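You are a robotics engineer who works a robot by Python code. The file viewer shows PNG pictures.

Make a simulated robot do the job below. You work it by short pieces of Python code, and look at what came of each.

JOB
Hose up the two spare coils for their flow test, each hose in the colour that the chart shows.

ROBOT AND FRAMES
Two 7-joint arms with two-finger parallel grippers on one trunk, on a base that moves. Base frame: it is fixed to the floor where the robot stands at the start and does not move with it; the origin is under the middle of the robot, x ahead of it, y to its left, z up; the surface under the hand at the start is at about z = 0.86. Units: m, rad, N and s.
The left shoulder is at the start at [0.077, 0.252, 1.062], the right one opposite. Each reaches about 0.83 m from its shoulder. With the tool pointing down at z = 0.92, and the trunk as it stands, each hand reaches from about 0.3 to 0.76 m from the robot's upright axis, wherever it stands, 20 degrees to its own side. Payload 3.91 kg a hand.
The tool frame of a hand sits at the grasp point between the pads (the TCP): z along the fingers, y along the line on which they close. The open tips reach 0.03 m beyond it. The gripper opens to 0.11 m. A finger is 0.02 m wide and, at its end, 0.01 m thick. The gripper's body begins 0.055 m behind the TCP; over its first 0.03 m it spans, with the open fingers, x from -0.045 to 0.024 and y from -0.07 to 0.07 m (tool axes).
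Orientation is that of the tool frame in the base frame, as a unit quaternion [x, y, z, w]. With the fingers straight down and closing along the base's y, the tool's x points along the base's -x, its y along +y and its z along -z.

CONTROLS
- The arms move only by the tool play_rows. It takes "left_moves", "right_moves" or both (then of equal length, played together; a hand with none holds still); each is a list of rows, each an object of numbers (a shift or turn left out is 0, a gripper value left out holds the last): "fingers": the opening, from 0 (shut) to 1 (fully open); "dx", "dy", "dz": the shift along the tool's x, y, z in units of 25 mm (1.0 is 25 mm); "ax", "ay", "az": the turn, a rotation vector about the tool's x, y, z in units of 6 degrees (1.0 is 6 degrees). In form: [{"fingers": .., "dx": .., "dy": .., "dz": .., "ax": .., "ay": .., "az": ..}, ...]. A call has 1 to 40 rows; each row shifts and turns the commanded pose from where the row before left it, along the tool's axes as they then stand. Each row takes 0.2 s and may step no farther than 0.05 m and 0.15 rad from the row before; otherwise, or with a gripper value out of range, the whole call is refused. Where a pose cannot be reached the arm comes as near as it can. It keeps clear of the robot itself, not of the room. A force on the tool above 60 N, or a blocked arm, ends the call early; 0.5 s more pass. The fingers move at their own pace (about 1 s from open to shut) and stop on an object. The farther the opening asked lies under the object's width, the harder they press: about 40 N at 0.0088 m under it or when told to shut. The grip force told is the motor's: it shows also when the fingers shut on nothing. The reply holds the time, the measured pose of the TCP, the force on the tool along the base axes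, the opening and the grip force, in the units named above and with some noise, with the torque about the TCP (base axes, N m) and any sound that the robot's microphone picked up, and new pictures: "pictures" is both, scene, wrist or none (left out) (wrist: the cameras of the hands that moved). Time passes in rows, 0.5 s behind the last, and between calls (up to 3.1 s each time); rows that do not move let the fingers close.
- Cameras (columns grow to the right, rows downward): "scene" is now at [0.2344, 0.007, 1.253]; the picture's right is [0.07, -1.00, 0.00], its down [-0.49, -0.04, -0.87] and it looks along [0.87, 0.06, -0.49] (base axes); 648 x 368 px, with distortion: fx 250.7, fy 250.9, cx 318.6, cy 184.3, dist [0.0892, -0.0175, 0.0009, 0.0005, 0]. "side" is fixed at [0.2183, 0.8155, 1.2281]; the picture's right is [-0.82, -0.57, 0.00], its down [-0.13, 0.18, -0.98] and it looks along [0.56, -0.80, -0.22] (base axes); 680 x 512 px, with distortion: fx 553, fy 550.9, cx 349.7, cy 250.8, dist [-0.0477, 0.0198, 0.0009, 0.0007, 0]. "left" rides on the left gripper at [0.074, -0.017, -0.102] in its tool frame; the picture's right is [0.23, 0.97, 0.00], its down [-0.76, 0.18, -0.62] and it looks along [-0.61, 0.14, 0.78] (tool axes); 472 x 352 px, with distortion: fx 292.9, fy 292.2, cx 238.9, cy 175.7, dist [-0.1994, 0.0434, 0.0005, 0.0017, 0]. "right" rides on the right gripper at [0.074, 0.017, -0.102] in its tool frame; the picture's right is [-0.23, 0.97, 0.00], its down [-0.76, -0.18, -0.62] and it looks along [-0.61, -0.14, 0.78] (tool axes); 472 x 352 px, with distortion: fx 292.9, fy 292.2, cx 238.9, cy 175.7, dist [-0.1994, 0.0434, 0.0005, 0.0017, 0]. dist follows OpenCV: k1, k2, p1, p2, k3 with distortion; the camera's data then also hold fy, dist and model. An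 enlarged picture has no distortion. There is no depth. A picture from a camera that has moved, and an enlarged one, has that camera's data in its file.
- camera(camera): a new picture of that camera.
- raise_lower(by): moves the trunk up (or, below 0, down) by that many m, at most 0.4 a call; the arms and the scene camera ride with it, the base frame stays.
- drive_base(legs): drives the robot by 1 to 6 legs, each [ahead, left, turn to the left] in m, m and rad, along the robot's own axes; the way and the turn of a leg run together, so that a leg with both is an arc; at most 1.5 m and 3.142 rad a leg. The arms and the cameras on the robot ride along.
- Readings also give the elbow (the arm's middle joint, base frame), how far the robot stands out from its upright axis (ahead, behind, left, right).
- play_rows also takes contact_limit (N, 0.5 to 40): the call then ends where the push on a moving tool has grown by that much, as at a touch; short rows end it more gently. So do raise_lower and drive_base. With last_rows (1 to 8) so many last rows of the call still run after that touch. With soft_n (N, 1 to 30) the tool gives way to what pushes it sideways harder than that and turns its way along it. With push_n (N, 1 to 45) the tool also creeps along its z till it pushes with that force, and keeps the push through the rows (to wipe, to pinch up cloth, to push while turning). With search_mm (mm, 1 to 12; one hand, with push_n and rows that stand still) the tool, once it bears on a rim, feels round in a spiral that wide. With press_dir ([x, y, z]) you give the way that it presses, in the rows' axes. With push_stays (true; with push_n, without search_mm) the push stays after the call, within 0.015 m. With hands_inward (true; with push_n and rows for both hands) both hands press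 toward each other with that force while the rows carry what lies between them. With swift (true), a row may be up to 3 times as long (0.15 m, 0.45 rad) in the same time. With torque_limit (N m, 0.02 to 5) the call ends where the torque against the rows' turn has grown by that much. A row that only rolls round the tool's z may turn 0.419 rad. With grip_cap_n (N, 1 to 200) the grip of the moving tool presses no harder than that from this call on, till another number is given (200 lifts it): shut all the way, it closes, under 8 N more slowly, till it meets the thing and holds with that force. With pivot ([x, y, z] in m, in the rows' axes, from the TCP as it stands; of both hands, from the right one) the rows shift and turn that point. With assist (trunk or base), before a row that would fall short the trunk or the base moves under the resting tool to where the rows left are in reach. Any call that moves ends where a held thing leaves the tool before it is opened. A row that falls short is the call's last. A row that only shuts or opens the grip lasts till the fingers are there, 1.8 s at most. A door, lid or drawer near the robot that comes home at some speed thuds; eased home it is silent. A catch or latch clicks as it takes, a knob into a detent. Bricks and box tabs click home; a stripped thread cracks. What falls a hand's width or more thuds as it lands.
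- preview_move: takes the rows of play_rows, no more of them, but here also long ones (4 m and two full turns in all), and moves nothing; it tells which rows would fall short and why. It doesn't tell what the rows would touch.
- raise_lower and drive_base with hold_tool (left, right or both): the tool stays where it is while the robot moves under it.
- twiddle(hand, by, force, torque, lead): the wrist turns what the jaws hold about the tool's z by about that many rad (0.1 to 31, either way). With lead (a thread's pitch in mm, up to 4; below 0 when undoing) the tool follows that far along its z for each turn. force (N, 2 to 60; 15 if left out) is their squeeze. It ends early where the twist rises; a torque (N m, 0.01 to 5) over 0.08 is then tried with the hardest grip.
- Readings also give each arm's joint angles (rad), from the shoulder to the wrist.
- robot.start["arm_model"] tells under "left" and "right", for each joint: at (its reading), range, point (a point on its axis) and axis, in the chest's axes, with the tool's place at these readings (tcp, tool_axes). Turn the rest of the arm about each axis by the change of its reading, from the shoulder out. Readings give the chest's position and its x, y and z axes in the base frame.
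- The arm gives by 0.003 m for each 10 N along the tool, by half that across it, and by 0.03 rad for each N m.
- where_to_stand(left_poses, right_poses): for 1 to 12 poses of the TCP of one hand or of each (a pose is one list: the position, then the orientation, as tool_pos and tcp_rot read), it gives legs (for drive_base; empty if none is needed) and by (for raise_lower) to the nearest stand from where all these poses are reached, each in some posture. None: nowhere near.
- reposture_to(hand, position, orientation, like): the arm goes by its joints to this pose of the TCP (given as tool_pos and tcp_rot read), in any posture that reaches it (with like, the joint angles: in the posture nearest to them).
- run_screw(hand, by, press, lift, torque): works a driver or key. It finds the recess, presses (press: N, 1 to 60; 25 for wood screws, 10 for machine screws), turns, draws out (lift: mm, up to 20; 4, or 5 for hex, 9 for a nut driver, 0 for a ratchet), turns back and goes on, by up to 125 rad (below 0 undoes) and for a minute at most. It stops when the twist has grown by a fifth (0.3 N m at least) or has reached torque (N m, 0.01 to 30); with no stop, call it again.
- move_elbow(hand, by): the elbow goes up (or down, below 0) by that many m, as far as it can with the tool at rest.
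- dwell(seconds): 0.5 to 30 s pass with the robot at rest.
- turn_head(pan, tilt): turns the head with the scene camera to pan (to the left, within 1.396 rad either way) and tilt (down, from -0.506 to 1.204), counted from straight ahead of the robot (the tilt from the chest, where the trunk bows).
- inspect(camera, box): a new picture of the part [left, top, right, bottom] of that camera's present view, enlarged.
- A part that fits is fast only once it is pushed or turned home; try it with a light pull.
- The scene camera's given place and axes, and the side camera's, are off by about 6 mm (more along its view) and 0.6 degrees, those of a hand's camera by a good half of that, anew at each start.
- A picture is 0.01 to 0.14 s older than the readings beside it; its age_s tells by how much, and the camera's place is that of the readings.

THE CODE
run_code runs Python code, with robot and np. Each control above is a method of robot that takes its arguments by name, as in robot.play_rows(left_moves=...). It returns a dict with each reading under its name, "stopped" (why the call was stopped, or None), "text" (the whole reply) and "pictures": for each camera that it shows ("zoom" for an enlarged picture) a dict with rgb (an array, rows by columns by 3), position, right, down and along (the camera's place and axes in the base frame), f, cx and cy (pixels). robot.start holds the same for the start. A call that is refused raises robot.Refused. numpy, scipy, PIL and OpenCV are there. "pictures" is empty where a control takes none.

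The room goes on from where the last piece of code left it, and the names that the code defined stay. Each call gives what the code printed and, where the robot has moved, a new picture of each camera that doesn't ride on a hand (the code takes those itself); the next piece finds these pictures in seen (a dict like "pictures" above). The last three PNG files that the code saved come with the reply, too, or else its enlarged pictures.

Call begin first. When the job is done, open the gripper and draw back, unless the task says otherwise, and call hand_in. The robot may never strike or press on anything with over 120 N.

Request:
begin()

```text
The code runs in /workdir/runs/start0.
time_s: 0.0
left_tool_pos: [0.3693, 0.2249, 1.2052]
left_tcp_rot: [0.0, 1.0, 0.0, 0.0]
left_wrist_force: [-0.3, 0.0, 0.0]
left_wrist_torque: [0.01, -0.01, -0.04]
left_gripper_width: 0.1098
left_gripper_force: 0.0
left_joint angles: [2.932, 0.792, -1.501, 1.805, -0.82, 2.011, -1.932]
left_elbow: [0.2538, 0.4679, 1.2446]
right_tool_pos: [0.4342, -0.1643, 1.1583]
right_tcp_rot: [0.0, 1.0, 0.0, 0.0]
right_wrist_force: [1.0, 0.4, 0.1]
right_wrist_torque: [-0.01, 0.02, -0.02]
right_gripper_width: 0.1102
right_gripper_force: 0.0
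right_joint angles: [2.62, 0.6, -1.312, 1.703, -1.056, 2.011, -1.866]
right_elbow: [0.3327, -0.4161, 1.2038]
trunk travel left (down, up): [-0.324, 0.19]
robot x, y, heading: [0.0019, 0.0012, 0.002]
stands out: [0.481, 0.312, 0.536, 0.489]
chest position: [0.0613, -0.0012, 1.0723]
chest axes: [[0.8454, 0.0, -0.5342], [0.0, 1.0, 0.0], [0.5342, 0.0, 0.8454]]
head pan, tilt: [0.073, 0.513]
at 0 s; pictures: scene, side
```

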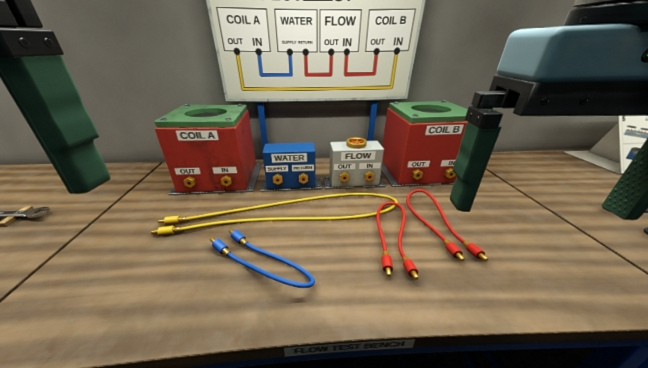

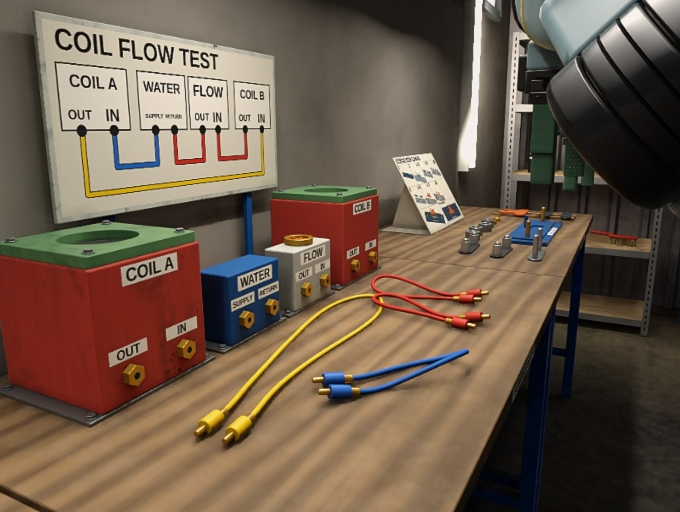

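```python
from PIL import Image
import cv2, json
print(robot.start.keys())
print({k:v for k,v in robot.start.items() if k not in('pictures','text')})
for k,p in robot.start['pictures'].items():
    print(k,{a:b for a,b in p.items() if a!='rgb'})
def save(p,name):
    Image.fromarray(p['rgb']).save(name)
r=robot.inspect(camera='scene',box=[200,0,440,120]); save(r['pictures']['zoom'],'a.png')
print({a:b for a,b in r['pictures']['zoom'].items() if a!='rgb'}, r['pictures']['zoom']['rgb'].shape)
r=robot.inspect(camera='scene',box=[145,100,320,200]); save(r['pictures']['zoom'],'b.png')
r=robot.inspect(camera='scene',box=[310,100,485,200]); save(r['pictures']['zoom'],'c.png')
```

```text
dict_keys(['stopped', 'text', 'time_s', 'left_tool_pos', 'left_tcp_rot', 'left_wrist_force', 'left_wrist_torque', 'left_gripper_width', 'left_gripper_force', 'left_joint angles', 'left_elbow', 'right_tool_pos', 'right_tcp_rot', 'right_wrist_force', 'right_wrist_torque', 'right_gripper_width', 'right_gripper_force', 'right_joint angles', 'right_elbow', 'trunk travel left (down, up)', 'robot x, y, heading', 'stands out', 'chest position', 'chest axes', 'head pan, tilt', 'pictures', 'arm_model'])
{'stopped': None, 'time_s': 0.0, 'left_tool_pos': [0.3693, 0.2249, 1.2052], 'left_tcp_rot': [0.0, 1.0, 0.0, 0.0], 'left_wrist_force': [-0.3, 0.0, 0.0], 'left_wrist_torque': [0.01, -0.01, -0.04], 'left_gripper_width': 0.1098, 'left_gripper_force': 0.0, 'left_joint angles': [2.932, 0.792, -1.501, 1.805, -0.82, 2.011, -1.932], 'left_elbow': [0.2538, 0.4679, 1.2446], 'right_tool_pos': [0.4342, -0.1643, 1.1583], 'right_tcp_rot': [0.0, 1.0, 0.0, 0.0], 'right_wrist_force': [1.0, 0.4, 0.1], 'right_wrist_torque': [-0.01, 0.02, -0.02], 'right_gripper_width': 0.1102, 'right_gripper_force': 0.0, 'right_joint angles':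 [2.62, 0.6, -1.312, 1.703, -1.056, 2.011, -1.866], 'right_elbow': [0.3327, -0.4161, 1.2038], 'trunk travel left (down, up)': [-0.324, 0.19], 'robot x, y, heading': [0.0019, 0.0012, 0.002], 'stands out': [0.481, 0.312, 0.536, 0.489], 'chest position': [0.0613, -0.0012, 1.0723], 'chest axes': [[0.8454, 0.0, -0.5342], [0.0, 1.0, 0.0], [0.5342, 0.0, 0.8454]], 'head pan, tilt': [0.073, 0.513], 'arm_model': {'left': {'at': [2.93146, 0.7929, -1.50081, 1.80467, -0.81978, 2.00992, -1.93278], 'range': [[-1.15192, 2.96706], [-0.40143, 2.56563], [-2.56563, 2.56563], [0.03491, 2.51327], [-2.86234, 2.86234], [-2.00713, 2.00713], [-3.00197, 3.00197]], 'point': [[0.02, 0.182, 0.0], [0.02, 0.252, 0.0], [0.0346, 0.3231, 0.0685], [0.0711, 0.4681, 0.2497], [0.0803, 0.4008, 0.3269], [0.0894, 0.2241, 0.4379], [0.1188, 0.2241, 0.3914]], 'axis': [[0.0, -1.0, 0.0], [-0.978, 0.0, 0.2087], [-0.1464, -0.7124, -0.6863], [0.986, -0.049, -0.1595], [-0.0439, 0.8461, -0.5312], [0.7905, 0.3545, 0.4994], [-0.5343, 0.0005, 0.8453]], 'slides': [False, False, False, False, False, False, False], 'tcp': [0.1909, 0.224, 0.2772], 'tool_axes': [[-0.8453, -0.0004, -0.5343], [0.0, 1.0, -0.0006], [0.5343, -0.0005, -0.8453]]}, 'right': {'at': [2.62044, 0.60022, -1.31266, 1.70414, -1.0554, 2.00992, -1.86593], 'range': [[-1.15192, 2.96706], [-0.40143, 2.56563], [-2.56563, 2.56563], [0.03491, 2.51327], [-2.86234, 2.86234], [-2.00713, 2.00713], [-3.00197, 3.00197]], 'point': [[0.02, -0.182, 0.0], [0.02, -0.252, 0.0], [0.061, -0.3084, 0.0715], [0.1583, -0.416, 0.2562], [0.1702, -0.3445, 0.329], [0.1693, -0.1636, 0.4335], [0.1987, -0.1636, 0.387]], 'axis': [[0.0, -1.0, 0.0], [0.8672, 0.0, -0.4979], [0.4109, -0.5648, 0.7157], [-0.9103, -0.2106, 0.3564], [-0.0046, 0.8659, 0.5001], [-0.8089, 0.2909, -0.511], [0.5341, 0.0001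, -0.8454]], 'slides': [False, False, False, False, False, False, False], 'tcp': [0.2708, -0.1636, 0.2729], 'tool_axes': [[-0.8454, 0.0, -0.5341], [-0.0001, 1.0, 0.0001], [0.5341, 0.0001, -0.8454]]}}}
scene {'position': array([0.2344, 0.007 , 1.253 ]), 'right': array([ 0.0733, -0.9973,  0.    ]), 'down': array([-0.4888, -0.0359, -0.8716]), 'along': array([ 0.8693,  0.0639, -0.4902]), 'f': 250.7, 'cx': 318.6, 'cy': 184.3, 'fy': 250.9, 'dist': array([ 0.0892, -0.0175,  0.0009,  0.0005,  0.    ]), 'model': 'radial', 'age_s': 0.1}
right {'position': array([ 0.3603, -0.1455,  1.2607]), 'right': array([0.2276, 0.9737, 0.    ]), 'down': array([ 0.7622, -0.1781,  0.6224]), 'along': array([ 0.6061, -0.1417, -0.7827]), 'f': 292.9, 'cx': 238.9, 'cy': 175.7, 'fy': 292.2, 'dist': array([-0.1994,  0.0434,  0.0005,  0.0017,  0.    ]), 'model': 'radial', 'age_s': 0.088}
left {'position': array([0.2952, 0.2081, 1.3078]), 'right': array([-2.280e-01,  9.737e-01, -9.000e-04]), 'down': array([0.7615, 0.1789, 0.623 ]), 'along': array([ 0.6067,  0.1413, -0.7823]), 'f': 292.9, 'cx': 238.9, 'cy': 175.7, 'fy': 292.2, 'dist': array([-0.1994,  0.0434,  0.0005,  0.0017,  0.    ]), 'model': 'radial', 'age_s': 0.116}
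side {'position': array([0.2183, 0.8155, 1.2281]), 'right': array([-0.8203, -0.5719,  0.    ]), 'down': array([-0.1268,  0.1818, -0.9751]), 'along': array([ 0.5577, -0.7999, -0.2216]), 'f': 553.0, 'cx': 349.7, 'cy': 250.8, 'fy': 550.9, 'dist': array([-0.0477,  0.0198,  0.0009,  0.0007,  0.    ]), 'model': 'radial', 'age_s': 0.088}
{'position': array([0.2344, 0.007 , 1.253 ]), 'right': array([ 0.0733, -0.9973,  0.    ]), 'down': array([-0.4888, -0.0359, -0.8716]), 'along': array([ 0.8693,  0.0639, -0.4902]), 'f': 692.8, 'cx': 320.5, 'cy': 489.9, 'age_s': 0.1} (372, 648, 3)
at 0 s; pictures: a.png, b.png, c.png
```

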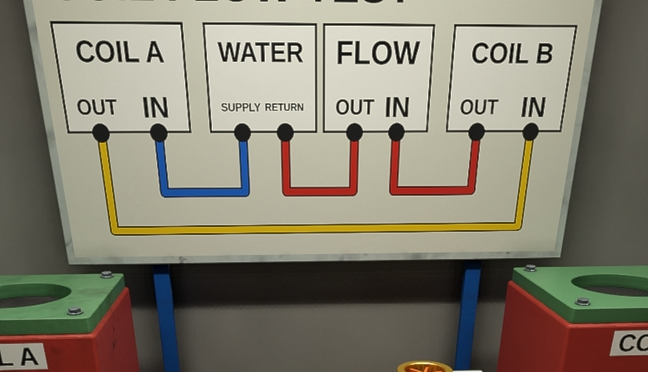

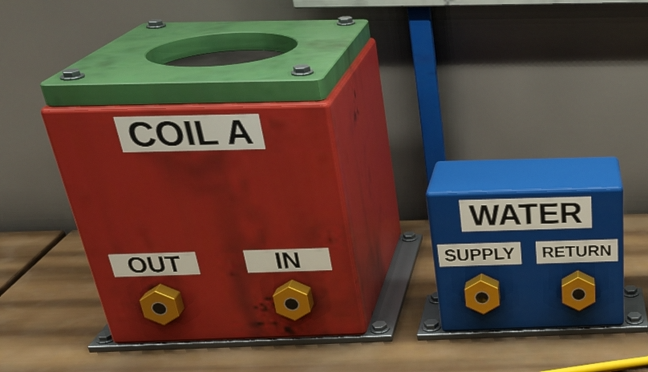

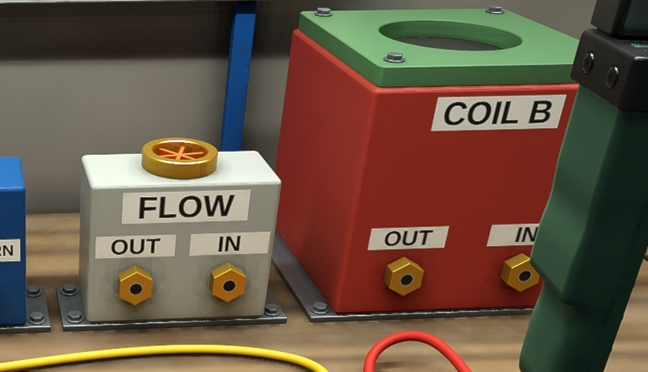

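```python
r=robot.inspect(camera='scene',box=[140,185,330,300]); save(r['pictures']['zoom'],'a.png')
r=robot.inspect(camera='scene',box=[340,175,520,290]); save(r['pictures']['zoom'],'b.png')
r=robot.inspect(camera='side',box=[170,330,400,470]); save(r['pictures']['zoom'],'c.png')
```

```text
at 0 s; pictures: a.png, b.png, c.png
```

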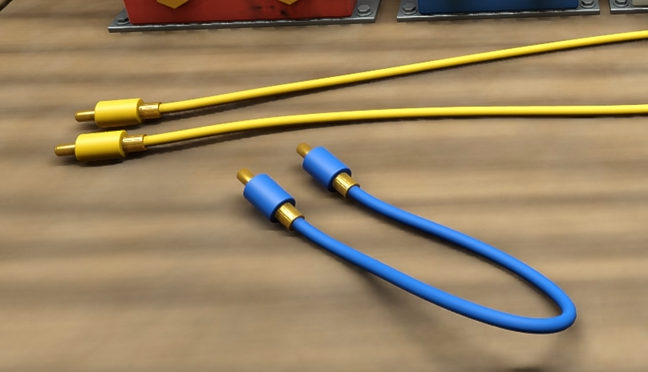

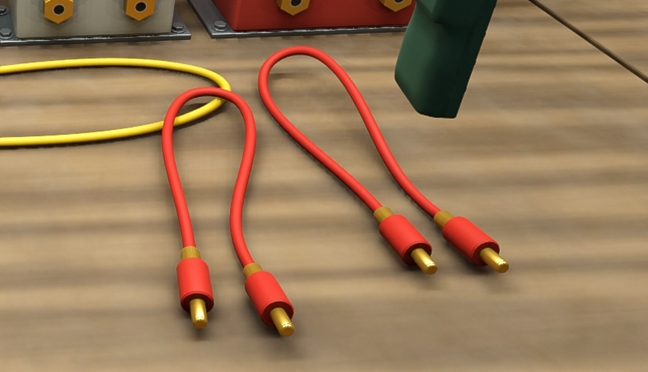

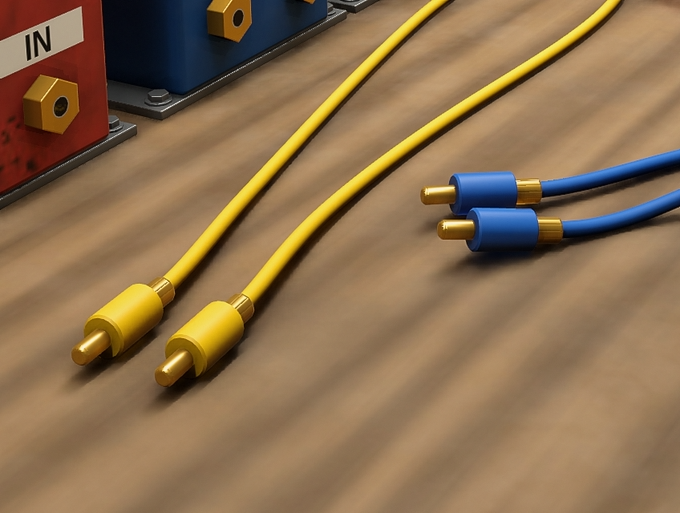

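```python
r=robot.inspect(camera='side',box=[100,290,300,410]); save(r['pictures']['zoom'],'a.png')
save(robot.start['pictures']['left'],'b.png')
save(robot.start['pictures']['right'],'c.png')
```

```text
at 0 s; pictures: a.png, b.png, c.png
```

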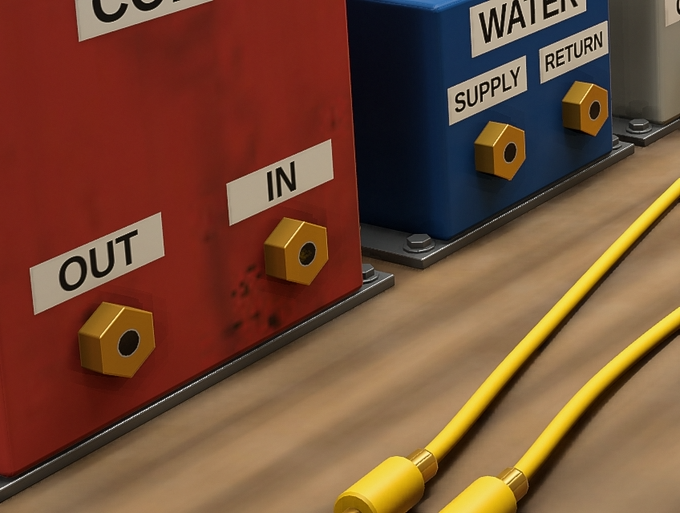

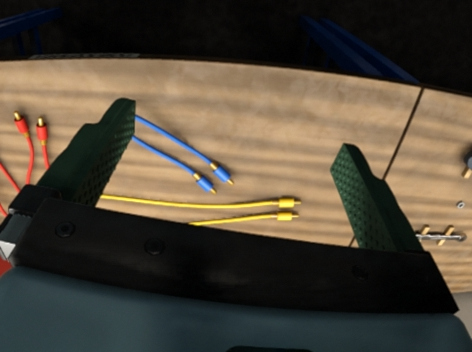

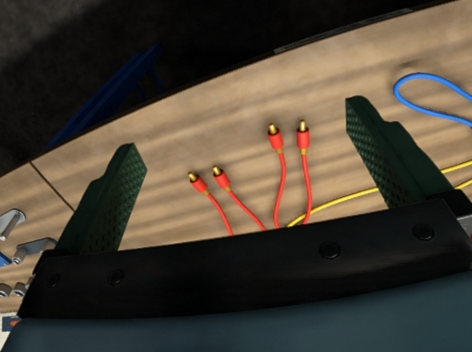

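```python
from scipy.spatial.transform import Rotation as Rot
np.set_printoptions(precision=4,suppress=True,linewidth=150)
def Kd(p):
    K=np.array([[p['f'],0,p['cx']],[0,p.get('fy',p['f']),p['cy']],[0,0,1.]])
    d=np.array(p.get('dist',np.zeros(5)),float)
    return K,d
def ray(p,uv):
    K,d=Kd(p)
    x=cv2.undistortPointsIter(np.array([[uv]],float),K,d,None,None,(cv2.TERM_CRITERIA_COUNT|cv2.TERM_CRITERIA_EPS,100,1e-10))[0,0]
    v=x[0]*np.array(p['right'])+x[1]*np.array(p['down'])+np.array(p['along'])
    return np.array(p['position'],float),v/np.linalg.norm(v)
def proj(p,X):
    K,d=Kd(p)
    X=np.atleast_2d(X)-p['position']
    Xc=np.stack([X@p['right'],X@p['down'],X@p['along']],1)
    return cv2.projectPoints(Xc,np.zeros(3),np.zeros(3),K,d)[0][:,0].squeeze()
def onz(p,uv,z):
    o,v=ray(p,uv); return o+v*(z-o[2])/v[2]
def tri(*obs):
    A=np.zeros((3,3));b=np.zeros(3);rs=[]
    for p,uv in obs:
        o,v=ray(p,uv);M=np.eye(3)-np.outer(v,v);A+=M;b+=M@o;rs.append((o,M))
    X=np.linalg.solve(A,b)
    return X,[round(float(np.linalg.norm(M@(X-o))),4) for o,M in rs]
def zoom(cam,box,name=None):
    z=robot.inspect(camera=cam,box=[int(b) for b in box])['pictures']['zoom']
    if name: save(z,name)
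    return z
S1=zoom('scene',[145,100,320,200]); S2=zoom('scene',[310,100,485,200])
D1=zoom('side',[100,290,300,410]); D2=zoom('side',[280,230,400,320],'a.png')
for n,a,b in [('Aout',(160,308),(128,342)),('Ain',(291,304),(307,253)),('sup',(482,297),(510,152)),('ret',(577,294),(595,110))]:
    print(n,tri((S1,a),(D1,b)))
S3=zoom('scene',[140,185,330,300]); D3=zoom('side',[170,330,400,470])
for n,a,b in [('y1tip',(77,117),(78,357)),('y2tip',(57,151),(162,377)),('b1tip',(301,148),(422,196)),('b2tip',(241,174),(440,229)),('y1rear',(160,108),(170,285)),('y2rear',(145,141),(247,300)),('b1rear',(354,191),(541,188)),('b2rear',(297,223),(562,230))]:
    print(n,tri((S3,a),(D3,b)))
D4=zoom('side',[360,260,510,370],'b.png')
```

```text
Aout (array([0.8418, 0.4205, 0.9006]), [0.0006, 0.0006])
Ain (array([0.8545, 0.3216, 0.901 ]), [0.0005, 0.0005])
sup (array([0.8751, 0.1755, 0.9013]), [0.0001, 0.0001])
ret (array([0.8842, 0.1015, 0.9018]), [0.0002, 0.0002])
y1tip (array([0.7099, 0.4336, 0.8655]), [0.0007, 0.0007])
y2tip (array([0.671 , 0.4238, 0.8653]), [0.0008, 0.0008])
b1tip (array([0.6807, 0.2463, 0.8702]), [0.0002, 0.0002])
b2tip (array([0.6472, 0.2744, 0.874 ]), [0.0006, 0.0006])
y1rear (array([0.7212, 0.3735, 0.8677]), [0.0002, 0.0002])
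y2rear (array([0.6831, 0.3641, 0.8678]), [0.0005, 0.0005])
b1rear (array([0.6446, 0.1965, 0.8652]), [0.0003, 0.0003])
b2rear (array([0.6136, 0.2243, 0.8635]), [0.0009, 0.0009])
at 0 s; pictures: a.png, b.png
```

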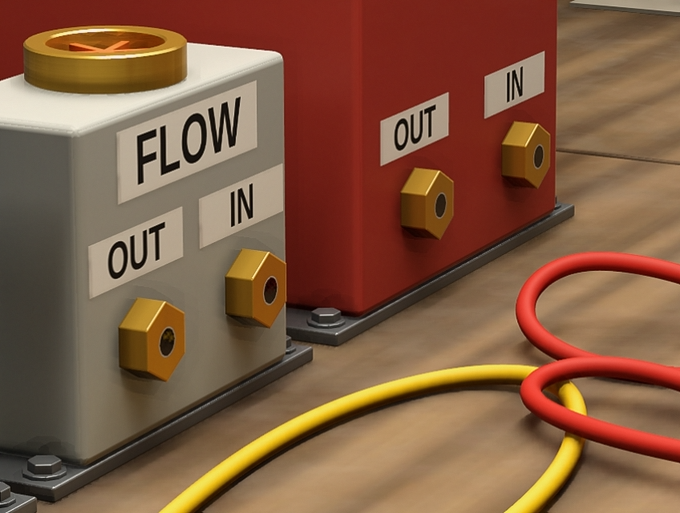

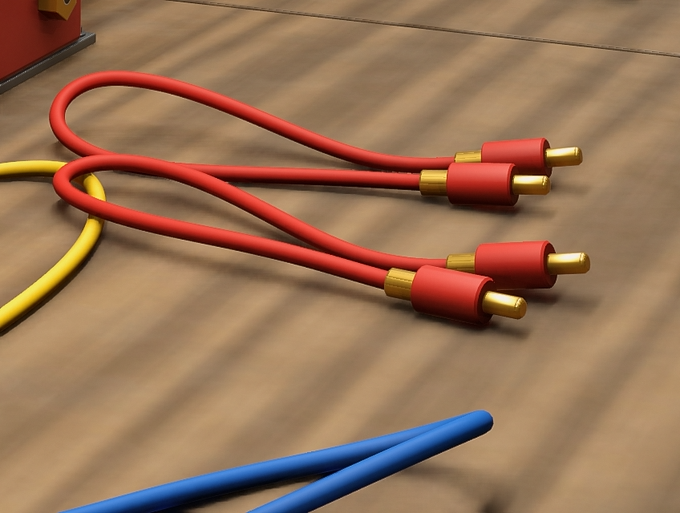

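```python
for n,a,b in [('Fout',(136,288),(167,342)),('Fin',(229,286),(269,290)),('Bout',(407,278),(441,205)),('Bin',(522,275),(539,156))]:
    print(n,tri((S2,a),(D2,b)))
S4=zoom('scene',[340,175,520,290])
for n,a,b in [('r1a tip',(200,324),(522,308)),('r1b tip',(287,330),(586,263)),('r2a tip',(431,269),(547,184)),('r2b tip',(503,267),(578,156)),
 ('r1a rear',(189,247),(388,281)),('r1b rear',(249,265),(448,263)),('r2a rear',(378,209),(421,181)),('r2b rear',(437,214),(456,160))]:
    print(n,tri((S4,a),(D4,b)))
sc=robot.start['pictures']['scene']
def poly(p,pts,z):
    P=np.array([onz(p,u,z) for u in pts]); return P,np.linalg.norm(np.diff(P,axis=0),axis=1).sum()
print(poly(S4,[(189,247),(178,200),(166,150),(172,110),(205,91),(240,102),(251,135),(243,175),(236,220),(249,265)],0.87))
print(poly(S4,[(378,209),(330,165),(285,125),(264,90),(270,60),(298,49),(335,68),(365,115),(395,175),(437,214)],0.87))
print(poly(S3,[(354,191),(400,217),(470,243),(540,280),(570,310),(548,326),(480,313),(380,268),(297,223)],0.87))
print(poly(sc,[(181,219),(240,208),(300,198),(350,194),(385,196),(397,203),(385,211),(350,217),(260,220),(177,229)],0.865))
for u in [(0,352),(300,340),(640,330),(0,300),(160,163),(0,165),(600,245),(640,150)]: print(u,onz(sc,u,0.86))
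print(robot.start['text'])
```

```text
Fout (array([ 0.9025, -0.0221,  0.9016]), [0.0008, 0.0008])
Fin (array([ 0.9129, -0.0966,  0.9014]), [0.0004, 0.0004])
Bout (array([ 0.9324, -0.2413,  0.9026]), [0.0016, 0.0016])
Bin (array([ 0.9432, -0.3354,  0.9036]), [0.0014, 0.0014])
r1a tip (array([ 0.5762, -0.0999,  0.869 ]), [0.001, 0.001])
r1b tip (array([ 0.5677, -0.1458,  0.8769]), [0.0015, 0.0015])
r2a tip (array([ 0.6252, -0.248 ,  0.8737]), [0.0012, 0.0012])
r2b tip (array([ 0.6273, -0.2911,  0.8762]), [0.0015, 0.0015])
r1a rear (array([ 0.6378, -0.1031,  0.868 ]), [0.0024, 0.0024])
r1b rear (array([ 0.6261, -0.1388,  0.8674]), [0.0018, 0.0018])
r2a rear (array([ 0.6841, -0.2377,  0.8681]), [0.0023, 0.0023])
r2b rear (array([ 0.6828, -0.2762,  0.8682]), [0.0016, 0.0016])
(array([[ 0.6392, -0.1029,  0.87  ],
       [ 0.6846, -0.1023,  0.87  ],
       [ 0.741 , -0.1013,  0.87  ],
       [ 0.7945, -0.113 ,  0.87  ],
       [ 0.8246, -0.1444,  0.87  ],
       [ 0.8102, -0.1702,  0.87  ],
       [ 0.7649, -0.1693,  0.87  ],
       [ 0.7154, -0.153 ,  0.87  ],
       [ 0.6671, -0.1384,  0.87  ],
       [ 0.626 , -0.1382,  0.87  ]]), np.float64(0.41872942075790903))
(array([[ 0.6853, -0.2375,  0.87  ],
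       [ 0.7317, -0.2192,  0.87  ],
       [ 0.7802, -0.1989,  0.87  ],
       [ 0.8298, -0.1941,  0.87  ],
       [ 0.8795, -0.2107,  0.87  ],
       [ 0.901 , -0.2407,  0.87  ],
       [ 0.8699, -0.2643,  0.87  ],
       [ 0.7988, -0.2664,  0.87  ],
       [ 0.7235, -0.2626,  0.87  ],
       [ 0.6831, -0.2757,  0.87  ]]), np.float64(0.46961140351427355))
(array([[0.6399, 0.1942, 0.87  ],
       [0.6185, 0.157 , 0.87  ],
       [0.5997, 0.1077, 0.87  ],
       [0.574 , 0.0609, 0.87  ],
       [0.5538, 0.0413, 0.87  ],
       [0.5421, 0.0524, 0.87  ],
       [0.548 , 0.0917, 0.87  ],
       [0.576 , 0.1575, 0.87  ],
       [0.6084, 0.221 , 0.87  ]]), np.float64(0.3759840909281041))
(array([[ 0.7225,  0.3858,  0.865 ],
       [ 0.7779,  0.2584,  0.865 ],
       [ 0.8385,  0.105 ,  0.865 ],
       [ 0.8711, -0.0391,  0.865 ],
       [ 0.8677, -0.1394,  0.865 ],
       [ 0.8334, -0.1663,  0.865 ],
       [ 0.7922, -0.1276,  0.865 ],
       [ 0.7584, -0.035 ,  0.865 ],
       [ 0.7298,  0.1907,  0.865 ],
       [ 0.6849,  0.3738,  0.865 ]]), np.float64(1.166746410832454))
(0, 352) [0.423  0.4679 0.86  ]
(300, 340) [0.4553 0.0513 0.86  ]
(640, 330) [ 0.5233 -0.4551  0.86  ]
(0, 300) [0.5001 0.561  0.86  ]
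(160, 163) [1.0471 0.6453 0.86  ]
(0, 165) [0.9869 1.1392 0.86  ]
(600, 245) [ 0.7145 -0.5557  0.86  ]
(640, 150) [ 1.2863 -1.1332  0.86  ]
time_s: 0.0
left_tool_pos: [0.3693, 0.2249, 1.2052]
left_tcp_rot: [0.0, 1.0, 0.0, 0.0]
left_wrist_force: [-0.3, 0.0, 0.0]
left_wrist_torque: [0.01, -0.01, -0.04]
left_gripper_width: 0.1098
left_gripper_force: 0.0
left_joint angles: [2.932, 0.792, -1.501, 1.805, -0.82, 2.011, -1.932]
left_elbow: [0.2538, 0.4679, 1.2446]
right_tool_pos: [0.4342, -0.1643, 1.1583]
right_tcp_rot: [0.0, 1.0, 0.0, 0.0]
right_wrist_force: [1.0, 0.4, 0.1]
right_wrist_torque: [-0.01, 0.02, -0.02]
right_gripper_width: 0.1102
right_gripper_force: 0.0
right_joint angles: [2.62, 0.6, -1.312, 1.703, -1.056, 2.011, -1.866]
right_elbow: [0.3327, -0.4161, 1.2038]
trunk travel left (down, up): [-0.324, 0.19]
robot x, y, heading: [0.0019, 0.0012, 0.002]
stands out: [0.481, 0.312, 0.536, 0.489]
chest position: [0.0613, -0.0012, 1.0723]
chest axes: [[0.8454, 0.0, -0.5342], [0.0, 1.0, 0.0], [0.5342, 0.0, 0.8454]]
head pan, tilt: [0.073, 0.513]
at 0 s; pictures: 016_zoom.png
```

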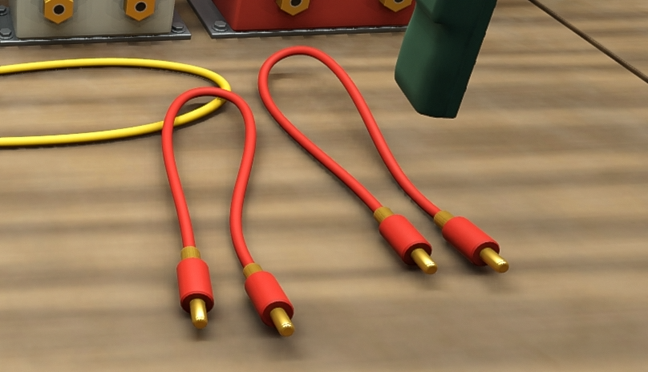

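```python
r=robot.turn_head(pan=0.0,tilt=1.2); save(r['pictures']['scene'],'a.png'); pd=r['pictures']['scene']
print({a:b for a,b in pd.items() if a!='rgb'})
def Rtool(yaw,tilt):
    # fingers lean forward (towards yaw) by tilt from straight down; camera behind
    R0=Rot.from_quat([0,1,0,0])
    return Rot.from_euler('z',yaw,degrees=True)*Rot.from_euler('y',-tilt,degrees=True)*R0
print(Rtool(0,30).as_matrix())
def pose(p,R): return [float(x) for x in p]+[float(x) for x in R.as_quat()]
n=np.array([0.991,0.133,0])
L=[pose(np.array(p)-0.025*n+[0,0,0.015],Rtool(7.6,30)) for p in [(0.8418,0.4205,0.9),(0.875,0.1755,0.9)]]+[pose((0.63,0.24,0.885),Rtool(55,30)),pose((0.70,0.39,0.885),Rtool(101,30))]
Rr=[pose(np.array(p)-0.025*n+[0,0,0.015],Rtool(7.6,30)) for p in [(0.884,0.10,0.9),(0.943,-0.335,0.9)]]+[pose((0.61,-0.14,0.885),Rtool(-173,30)),pose((0.66,-0.28,0.885),Rtool(-165,30))]
print(robot.where_to_stand(left_poses=L,right_poses=Rr))
```

```text
{'position': array([0.2061, 0.0008, 1.2054]), 'right': array([ 0.0115, -0.9999,  0.    ]), 'down': array([-0.8823, -0.0102, -0.4707]), 'along': array([ 0.4706,  0.0054, -0.8823]), 'f': 250.7, 'cx': 318.6, 'cy': 184.3, 'fy': 250.9, 'dist': array([ 0.0892, -0.0175,  0.0009,  0.0005,  0.    ]), 'model': 'radial', 'age_s': 0.115}
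[[-0.866  0.     0.5  ]
 [ 0.     1.     0.   ]
 [-0.5    0.    -0.866]]
{'stopped': None, 'text': 'legs: [[0.3, 0.075, 0.0]]\nby: 0.0', 'legs': [[0.3, 0.075, 0.0]], 'by': 0.0, 'pictures': {}}
at 1 s; pictures: scene, side, a.png
```

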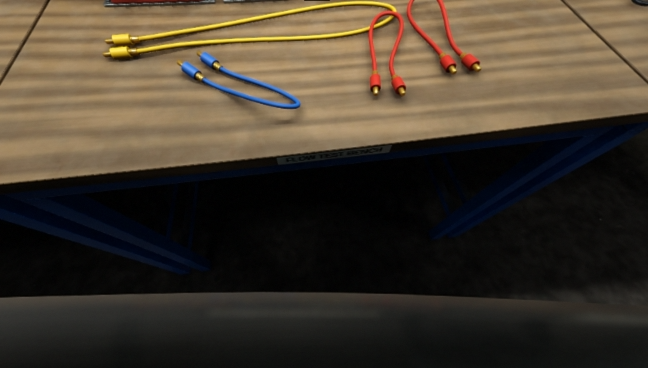

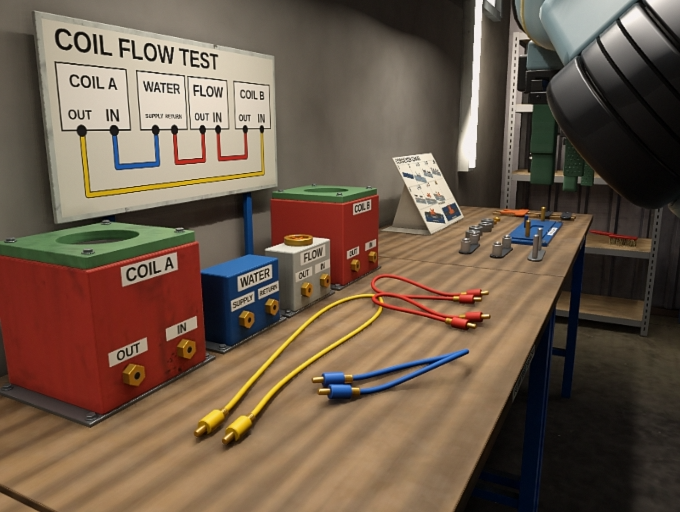

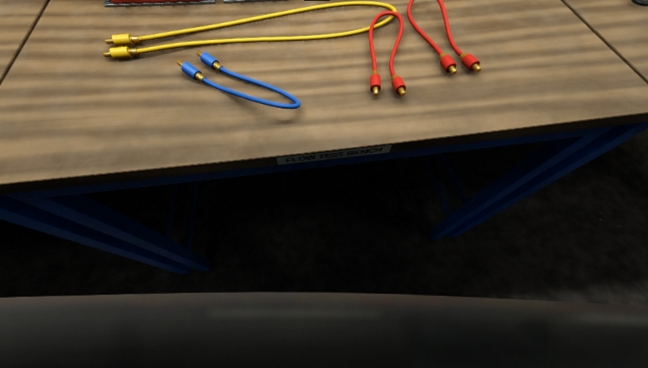

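```python
print(r['text'])
for u in [(190,272),(207,268),(440,238),(320,292)]: print(u,onz(pd,u,0))
for u in [(0,185),(320,153),(640,114)]: print(u,onz(pd,u,0.86), onz(pd,u,0.86)@n)
for l in L: print('L',robot.where_to_stand(left_poses=[l])['text'].replace('\n',' '))
for l in Rr: print('R',robot.where_to_stand(right_poses=[l])['text'].replace('\n',' '))
```

```text
time_s: 1.4
left_tool_pos: [0.3693, 0.2249, 1.2052]
left_tcp_rot: [0.0, 1.0, 0.0, 0.0]
left_wrist_force: [0.4, -0.2, 0.1]
left_wrist_torque: [-0.03, -0.03, -0.01]
left_gripper_width: 0.1098
left_gripper_force: 0.1
left_joint angles: [2.932, 0.792, -1.501, 1.805, -0.82, 2.011, -1.932]
left_elbow: [0.2538, 0.4679, 1.2446]
right_tool_pos: [0.4342, -0.1643, 1.1583]
right_tcp_rot: [0.0, 1.0, 0.0, 0.0]
right_wrist_force: [0.2, 0.1, -0.4]
right_wrist_torque: [0.01, 0.0, 0.01]
right_gripper_width: 0.1102
right_gripper_force: 0.1
right_joint angles: [2.62, 0.6, -1.312, 1.703, -1.056, 2.011, -1.866]
right_elbow: [0.3327, -0.4161, 1.2038]
trunk travel left (down, up): [-0.324, 0.19]
robot x, y, heading: [0.0019, 0.0012, 0.002]
stands out: [0.481, 0.312, 0.536, 0.489]
chest position: [0.0613, -0.0012, 1.0723]
chest axes: [[0.8454, 0.0, -0.5342], [0.0, 1.0, 0.0], [0.5342, 0.0, 0.8454]]
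head pan, tilt: [0.012, 1.08]
cut short: leg 1
(190, 272) [0.3979 0.5793 0.    ]
(207, 268) [0.4141 0.509  0.    ]
(440, 238) [ 0.5647 -0.5766  0.    ]
(320, 292) [ 0.3155 -0.004   0.    ]
(0, 185) [0.3844 0.46   0.86  ] 0.4421578262260636
(320, 153) [0.4496 0.0013 0.86  ] 0.4457070864704061
(640, 114) [ 0.5289 -0.5276  0.86  ] 0.4539996566302145
L legs: [[0.15, 0.075, 0.0]] by: 0.0
L legs: [[0.225, 0.0, 0.0]] by: 0.0
L legs: [] by: 0.0
L legs: [[0.15, 0.0, 0.0]] by: 0.0
R legs: [[0.225, 0.15, 0.0]] by: 0.0
R legs: [[0.3, 0.0, 0.0]] by: 0.0
R legs: [[0.15, 0.0, 0.0]] by: 0.0
R legs: [[0.15, 0.0, 0.0]] by: -0.1
at 1 s; pictures: scene, side
```

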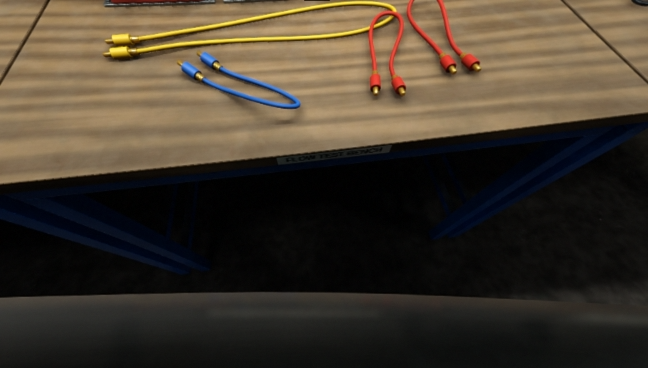

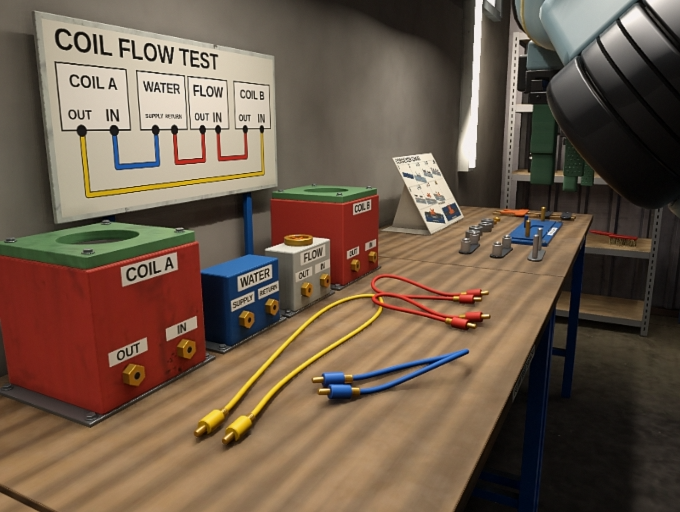

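```python
from scipy.optimize import least_squares
AM=robot.start['arm_model']
def fk(hand,q):
    m=AM[hand]; R=np.eye(3); t=np.zeros(3); pts=[]
    for i in range(7):
        a=np.array(m['axis'][i]);a=a/np.linalg.norm(a);p=np.array(m['point'][i])
        pts.append(R@p+t)
        Ri=Rot.from_rotvec(a*(q[i]-m['at'][i])).as_matrix()
        t=R@(p-Ri@p)+t; R=R@Ri
    return R@np.array(m['tcp'])+t, R@np.array(m['tool_axes']).T, pts
st=robot.start
Cp=np.array(st['chest position']); Ca=np.array(st['chest axes']).T
for h in('left','right'):
    p,R,pts=fk(h,st[h+'_joint angles']); print(Cp+Ca@p,(Ca@R).round(2),Cp+Ca@pts[3])
def ik(hand,p,R,Cp,Ca,q0=None,tries=4):
    m=AM[hand];lo,hi=np.array(m['range']).T;mid=(lo+hi)/2
    pc=Ca.T@(np.array(p)-Cp);Rc=Ca.T@R.as_matrix()
    def res(q):
        a,b,_=fk(hand,q)
        mar=np.minimum(q-lo,hi-q)
        return np.r_[(a-pc)*100,Rot.from_matrix(b@Rc.T).as_rotvec()*30,np.maximum(0,0.5-mar)*0.3]
    best=None;rs=np.random.RandomState(0)
    for k in range(tries):
        qq=np.array(m['at'] if q0 is None else q0)+(rs.randn(7)*0.6 if k else 0)
        s=least_squares(res,np.clip(qq,lo+.01,hi-.01),bounds=(lo,hi),max_nfev=60)
        if best is None or s.cost<best.cost-1e-4:best=s
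    q=best.x
    return q,np.linalg.norm(best.fun[:3])/100,np.degrees(np.linalg.norm(best.fun[3:6])/30),np.minimum(q-lo,hi-q).min(),Cp+Ca@fk(hand,q)[2][3]
def chest_at(x,y,hd,dz=0):
    Rz=Rot.from_euler('z',hd).as_matrix()
    return np.array([x,y,dz])+Rz@Cp,Rz@Ca
for fw in(0.17,0.22):
    c=chest_at(fw,-0.077+0.134*fw,0.133)
    print(fw)
    for h,PP in(('left',L),('right',Rr)):
        for l in PP:
            q,e,er,mar,el=ik(h,l[:3],Rot.from_quat(l[3:]),*c,tries=2); print(h,np.round(l[:3],2),q.round(2),round(e,3),round(er,1),round(mar,2),el.round(2))
```

```text
[0.3706 0.2227 1.2047] [[-1. -0.  0.]
 [-0.  1.  0.]
 [-0.  0. -1.]] [0.2548 0.4667 1.2456]
[ 0.4362 -0.165   1.1585] [[-1.  0. -0.]
 [ 0.  1. -0.]
 [ 0. -0. -1.]] [ 0.3321 -0.4171  1.2042]
0.17
left [0.82 0.42 0.92] [ 2.42  0.82 -2.    1.3  -1.57  0.95 -2.63] 0.0 0.0 0.37 [0.42 0.46 1.12]
left [0.85 0.17 0.92] [ 2.32  0.39 -1.83  1.31 -1.8   1.13 -2.13] 0.0 0.0 0.65 [0.51 0.35 1.11]
left [0.63 0.24 0.88] [ 2.51  0.68 -2.04  2.13 -1.86  1.55 -0.88] 0.0 0.0 0.39 [0.45 0.43 1.15]
left [0.7  0.39 0.88] [ 2.47  0.68 -2.13  1.49 -1.65  1.63 -0.78] 0.0 0.0 0.38 [0.45 0.43 1.14]
right [0.86 0.1  0.92] [ 2.17 -0.16 -1.57  0.78 -1.98  1.29 -2.15] 0.0 0.0 0.24 [ 0.59 -0.17  1.07]
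right [ 0.92 -0.34  0.92] [ 2.4   0.82 -1.97  1.3  -1.59  0.96 -2.62] 0.0 0.0 0.38 [ 0.55 -0.49  1.12]
right [ 0.61 -0.14  0.88] [ 1.64 -0.05 -0.41  2.51 -0.47  2.01 -3.  ] 0.318 21.0 0.0 [ 0.58 -0.23  0.93]
right [ 0.66 -0.28  0.88] [ 2.5   0.77 -2.13  1.68 -1.02  1.67  0.63] 0.0 0.0 0.33 [ 0.55 -0.47  1.14]
0.22
left [0.82 0.42 0.92] [ 2.42  0.98 -1.93  1.56 -1.72  1.02 -2.5 ] 0.0 0.0 0.5 [0.43 0.5  1.11]
left [0.85 0.17 0.92] [ 2.35  0.49 -1.82  1.57 -1.87  1.19 -1.97] 0.0 0.0 0.62 [0.55 0.38 1.12]
left [0.63 0.24 0.88] [ 2.54  0.71 -2.06  2.31 -1.85  1.59 -0.74] 0.0 0.0 0.21 [0.49 0.44 1.16]
left [0.7  0.39 0.88] [ 2.51  0.8  -2.13  1.73 -1.67  1.67 -0.65] 0.0 0.0 0.34 [0.47 0.46 1.14]
right [0.86 0.1  0.92] [ 2.17 -0.03 -1.57  1.14 -2.02  1.39 -1.93] 0.0 0.0 0.37 [ 0.65 -0.2   1.07]
right [ 0.92 -0.34  0.92] [ 2.26  1.   -1.69  1.56 -1.8   1.11 -2.51] 0.0 0.0 0.49 [ 0.57 -0.52  1.08]
right [ 0.61 -0.14  0.88] [ 1.63 -0.09 -0.43  2.51 -0.47  2.01 -3.  ] 0.279 19.1 0.0 [ 0.63 -0.21  0.93]
right [ 0.66 -0.28  0.88] [ 2.52  0.89 -2.1   1.9  -1.05  1.66  0.76] 0.0 0.0 0.35 [ 0.58 -0.5   1.13]
at 1 s; pictures: none, as the robot has not moved
```

```python
robot.turn_head(pan=0.0,tilt=0.7)
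r=robot.drive_base(legs=[[0.0,-0.075,0.0],[0,0,0.131],[0.185,0,0]])
print(r['text'])
```

```text
time_s: 6.2
left_tool_pos: [0.5155, 0.2201, 1.205]
left_tcp_rot: [-0.066, 0.998, 0.0, 0.0]
left_wrist_force: [0.2, 0.2, 0.5]
left_wrist_torque: [0.02, 0.02, 0.0]
left_gripper_width: 0.1098
left_gripper_force: 0.1
left_joint angles: [2.932, 0.792, -1.501, 1.805, -0.82, 2.011, -1.932]
left_elbow: [0.3692, 0.4469, 1.2459]
right_tool_pos: [0.6317, -0.1552, 1.1582]
right_tcp_rot: [-0.067, 0.998, 0.0, 0.0]
right_wrist_force: [0.1, -0.3, 0.9]
right_wrist_torque: [0.02, -0.01, -0.01]
right_gripper_width: 0.1102
right_gripper_force: 0.2
right_joint angles: [2.62, 0.6, -1.312, 1.703, -1.056, 2.011, -1.866]
right_elbow: [0.5614, -0.4173, 1.2024]
trunk travel left (down, up): [-0.324, 0.19]
robot x, y, heading: [0.1836, -0.0503, 0.13]
stands out: [0.48, 0.312, 0.536, 0.489]
chest position: [0.2393, -0.042, 1.0729]
chest axes: [[0.8382, 0.1115, -0.5338], [-0.1319, 0.9913, 0.0], [0.5291, 0.0704, 0.8456]]
head pan, tilt: [0.002, 0.702]
at 6 s; pictures: scene, side
```

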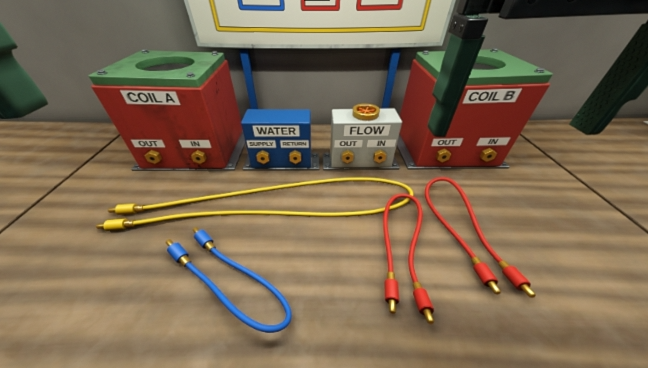

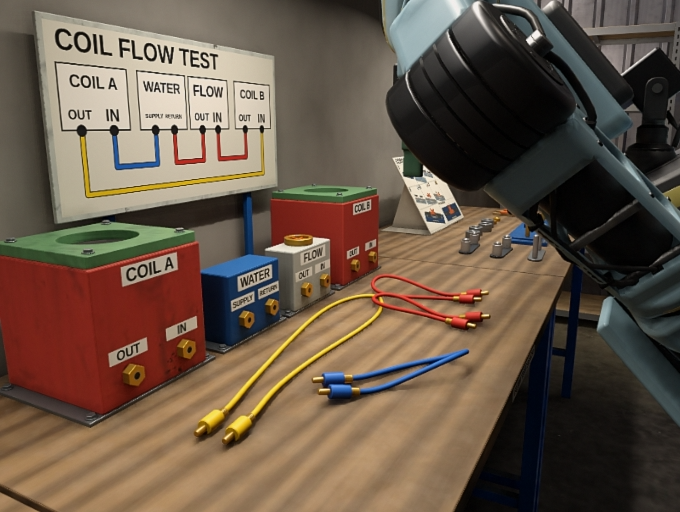

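```python
last=r
def upd(r):
    global last
    if 'left_tool_pos' in r: last=r
    return r
def cur(h): return np.array(last[h+'_tool_pos']),Rot.from_quat(last[h+'_tcp_rot'])
def yt(R):
    M=R.as_matrix(); y=M[:,1]; yaw=np.degrees(np.arctan2(-y[0],y[1])); f=np.array([np.cos(np.radians(yaw)),np.sin(np.radians(yaw)),0])
    return round(float(yaw),2),round(float(np.degrees(np.arctan2(M[:,2]@f,-M[2,2]))),2),round(float(np.degrees(np.arcsin(y[2]))),2)
def show(h,r=None):
    r=r or last
    print(h,'t',r['time_s'],'p',r[h+'_tool_pos'],'ytr',yt(Rot.from_quat(r[h+'_tcp_rot'])),'F',r[h+'_wrist_force'],'T',r[h+'_wrist_torque'],'w',r[h+'_gripper_width'],r[h+'_gripper_force'],'q',r[h+'_joint angles'],'stop',r['stopped'])
    known=('time_s','left_','right_','trunk','robot x','stands out','chest','head pan')
    ex=[l for l in r['text'].split('\n') if not l.startswith(known)]
    if ex: print('   ',ex)
def mkrows(p0,R0,way,step=0.03,astep=0.12):
    rows=[];p,R=p0,R0
    for p1,R1 in way:
        p1=np.array(p1,float); rv=(R.inv()*R1).as_rotvec()
        N=max(1,int(np.ceil(max(np.linalg.norm(p1-p)/step,np.linalg.norm(rv)/astep))))
        dp=(p1-p)/N
        for i in range(N):
            d=R.inv().apply(dp)/0.025; a=np.degrees(rv/N)/6
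            rows.append(dict(dx=float(d[0]),dy=float(d[1]),dz=float(d[2]),ax=float(a[0]),ay=float(a[1]),az=float(a[2])))
            R=R*Rot.from_rotvec(rv/N)
        p,R=p1,R1
    return rows
def play(h,rows,**kw):
    for i in range(0,len(rows),40):
        r=upd(robot.play_rows(**{h+'_moves':rows[i:i+40]},**kw))
        if r['stopped']: break
    return r
def go(h,way,step=0.03,astep=0.12,fingers=None,quiet=False,**kw):
    if isinstance(way,tuple): way=[way]
    rows=mkrows(*cur(h),way,step,astep)
    if fingers is not None: rows[0]['fingers']=fingers
    r=play(h,rows,**kw)
    if not quiet:
        show(h); p,R=cur(h); print('    err',(p-way[-1][0]).round(4),np.degrees((R*way[-1][1].inv()).as_rotvec()).round(2))
    return r
def prev(h,way):
    if isinstance(way,tuple): way=[way]
    rows=mkrows(*cur(h),way,0.3,0.5)
    t=robot.preview_move(**{h+'_moves':rows})['text']; print('preview:',t); return t
def cam(c,name=None):
    r=robot.camera(camera=c); p=r['pictures'][c]
    if name: save(p,name)
    return p
YAW=7.6; n=np.array([np.cos(np.radians(YAW)),np.sin(np.radians(YAW)),0]); m=np.array([-n[1],n[0],0]); ez=np.array([0,0,1.])
PORT=dict(Aout=(0.8418,0.4205,0.9006),Ain=(0.8545,0.3216,0.901),sup=(0.8751,0.1755,0.9013),ret=(0.8842,0.1015,0.9018),Fout=(0.9025,-0.0221,0.9016),Fin=(0.9129,-0.0966,0.9014),Bout=(0.9324,-0.2413,0.9026),Bin=(0.9432,-0.3354,0.9036))
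PORT={k:np.array(v) for k,v in PORT.items()}
w=(PORT['Ain']-0.12*n+0.08*ez-0.03*m,Rtool(YAW,30))
prev('left',w)
go('left',w,fingers=0.45)
p=cam('left','a.png'); print({a:b for a,b in p.items() if a!='rgb'})
```

```text
preview: every row is in reach
left t 9.0 p [0.7407, 0.2773, 0.9811] ytr (7.51, 29.97, 0.13) F [0.1, -0.1, -0.1] T [0.0, -0.02, 0.0] w 0.0498 0.2 q [2.466, 0.862, -1.744, 1.843, -1.787, 1.302, -2.121] stop None
    ["left joints allow a turn about the tool's z of: [0.873, -5.236]"]
    err [0.0012 0.0013 0.0001] [ 0.12  0.04 -0.09]
{'position': array([0.6297, 0.2451, 1.0314]), 'right': array([-0.3231,  0.9398, -0.1114]), 'down': array([0.3216, 0.2198, 0.921 ]), 'along': array([ 0.89  ,  0.2618, -0.3733]), 'f': 292.9, 'cx': 238.9, 'cy': 175.7, 'fy': 292.2, 'dist': array([-0.1994,  0.0434,  0.0005,  0.0017,  0.    ]), 'model': 'radial', 'age_s': 0.091}
at 9 s; pictures: scene, side, a.png
```

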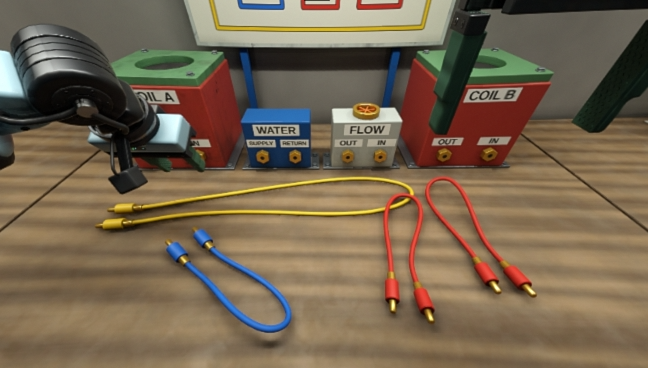

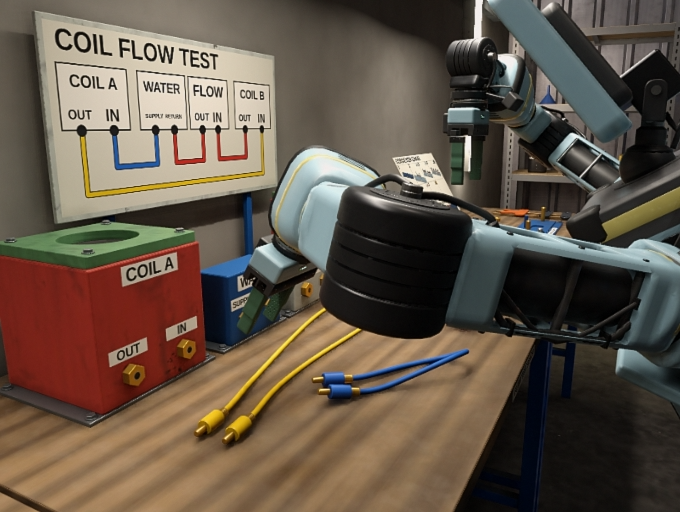

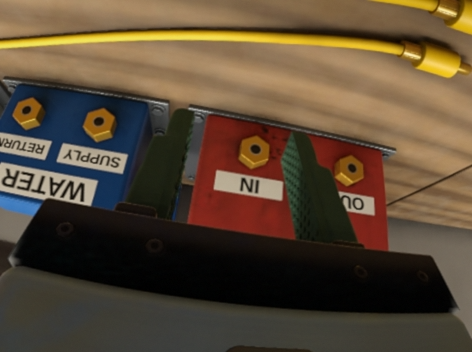

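```python
def zoomat(c,p,X,half=40,name=None):
    u=proj(p,X); H,W=p['rgb'].shape[:2]
    hx=half; hy=half*H/W
    x0=int(np.clip(u[0]-hx,0,W-2*hx)); y0=int(np.clip(u[1]-hy,0,H-2*hy))
    return zoom(c,[x0,y0,x0+2*hx,y0+2*hy],name)
zs=[zoomat('left',p,PORT[k]) for k in('Aout','Ain','sup','ret')]
def grid(ims,name,cols=2):
    ims=[i['rgb'] if isinstance(i,dict) else i for i in ims]
    H=max(i.shape[0] for i in ims);W=max(i.shape[1] for i in ims)
    rows=(len(ims)+cols-1)//cols; G=np.zeros((rows*H,cols*W,3),np.uint8)
    for k,i in enumerate(ims): G[(k//cols)*H:(k//cols)*H+i.shape[0],(k%cols)*W:(k%cols)*W+i.shape[1]]=i
    Image.fromarray(G).save(name)
grid(zs,'a.png')
for z,k in zip(zs,('Aout','Ain','sup','ret')): print(k,proj(z,PORT[k]),z['f'],z['rgb'].shape)
print(robot.camera(camera='left').keys())
```

```text
Aout [227.668  180.8737] 1562.7 (351, 472, 3)
Ain [239.6848 181.2112] 1703.4 (351, 472, 3)
sup [253.7005 186.8043] 1384.5 (351, 472, 3)
ret [161.5594 183.9253] 1146.9 (351, 472, 3)
dict_keys(['stopped', 'text', 'taken', 'pictures'])
at 9 s; pictures: a.png
```

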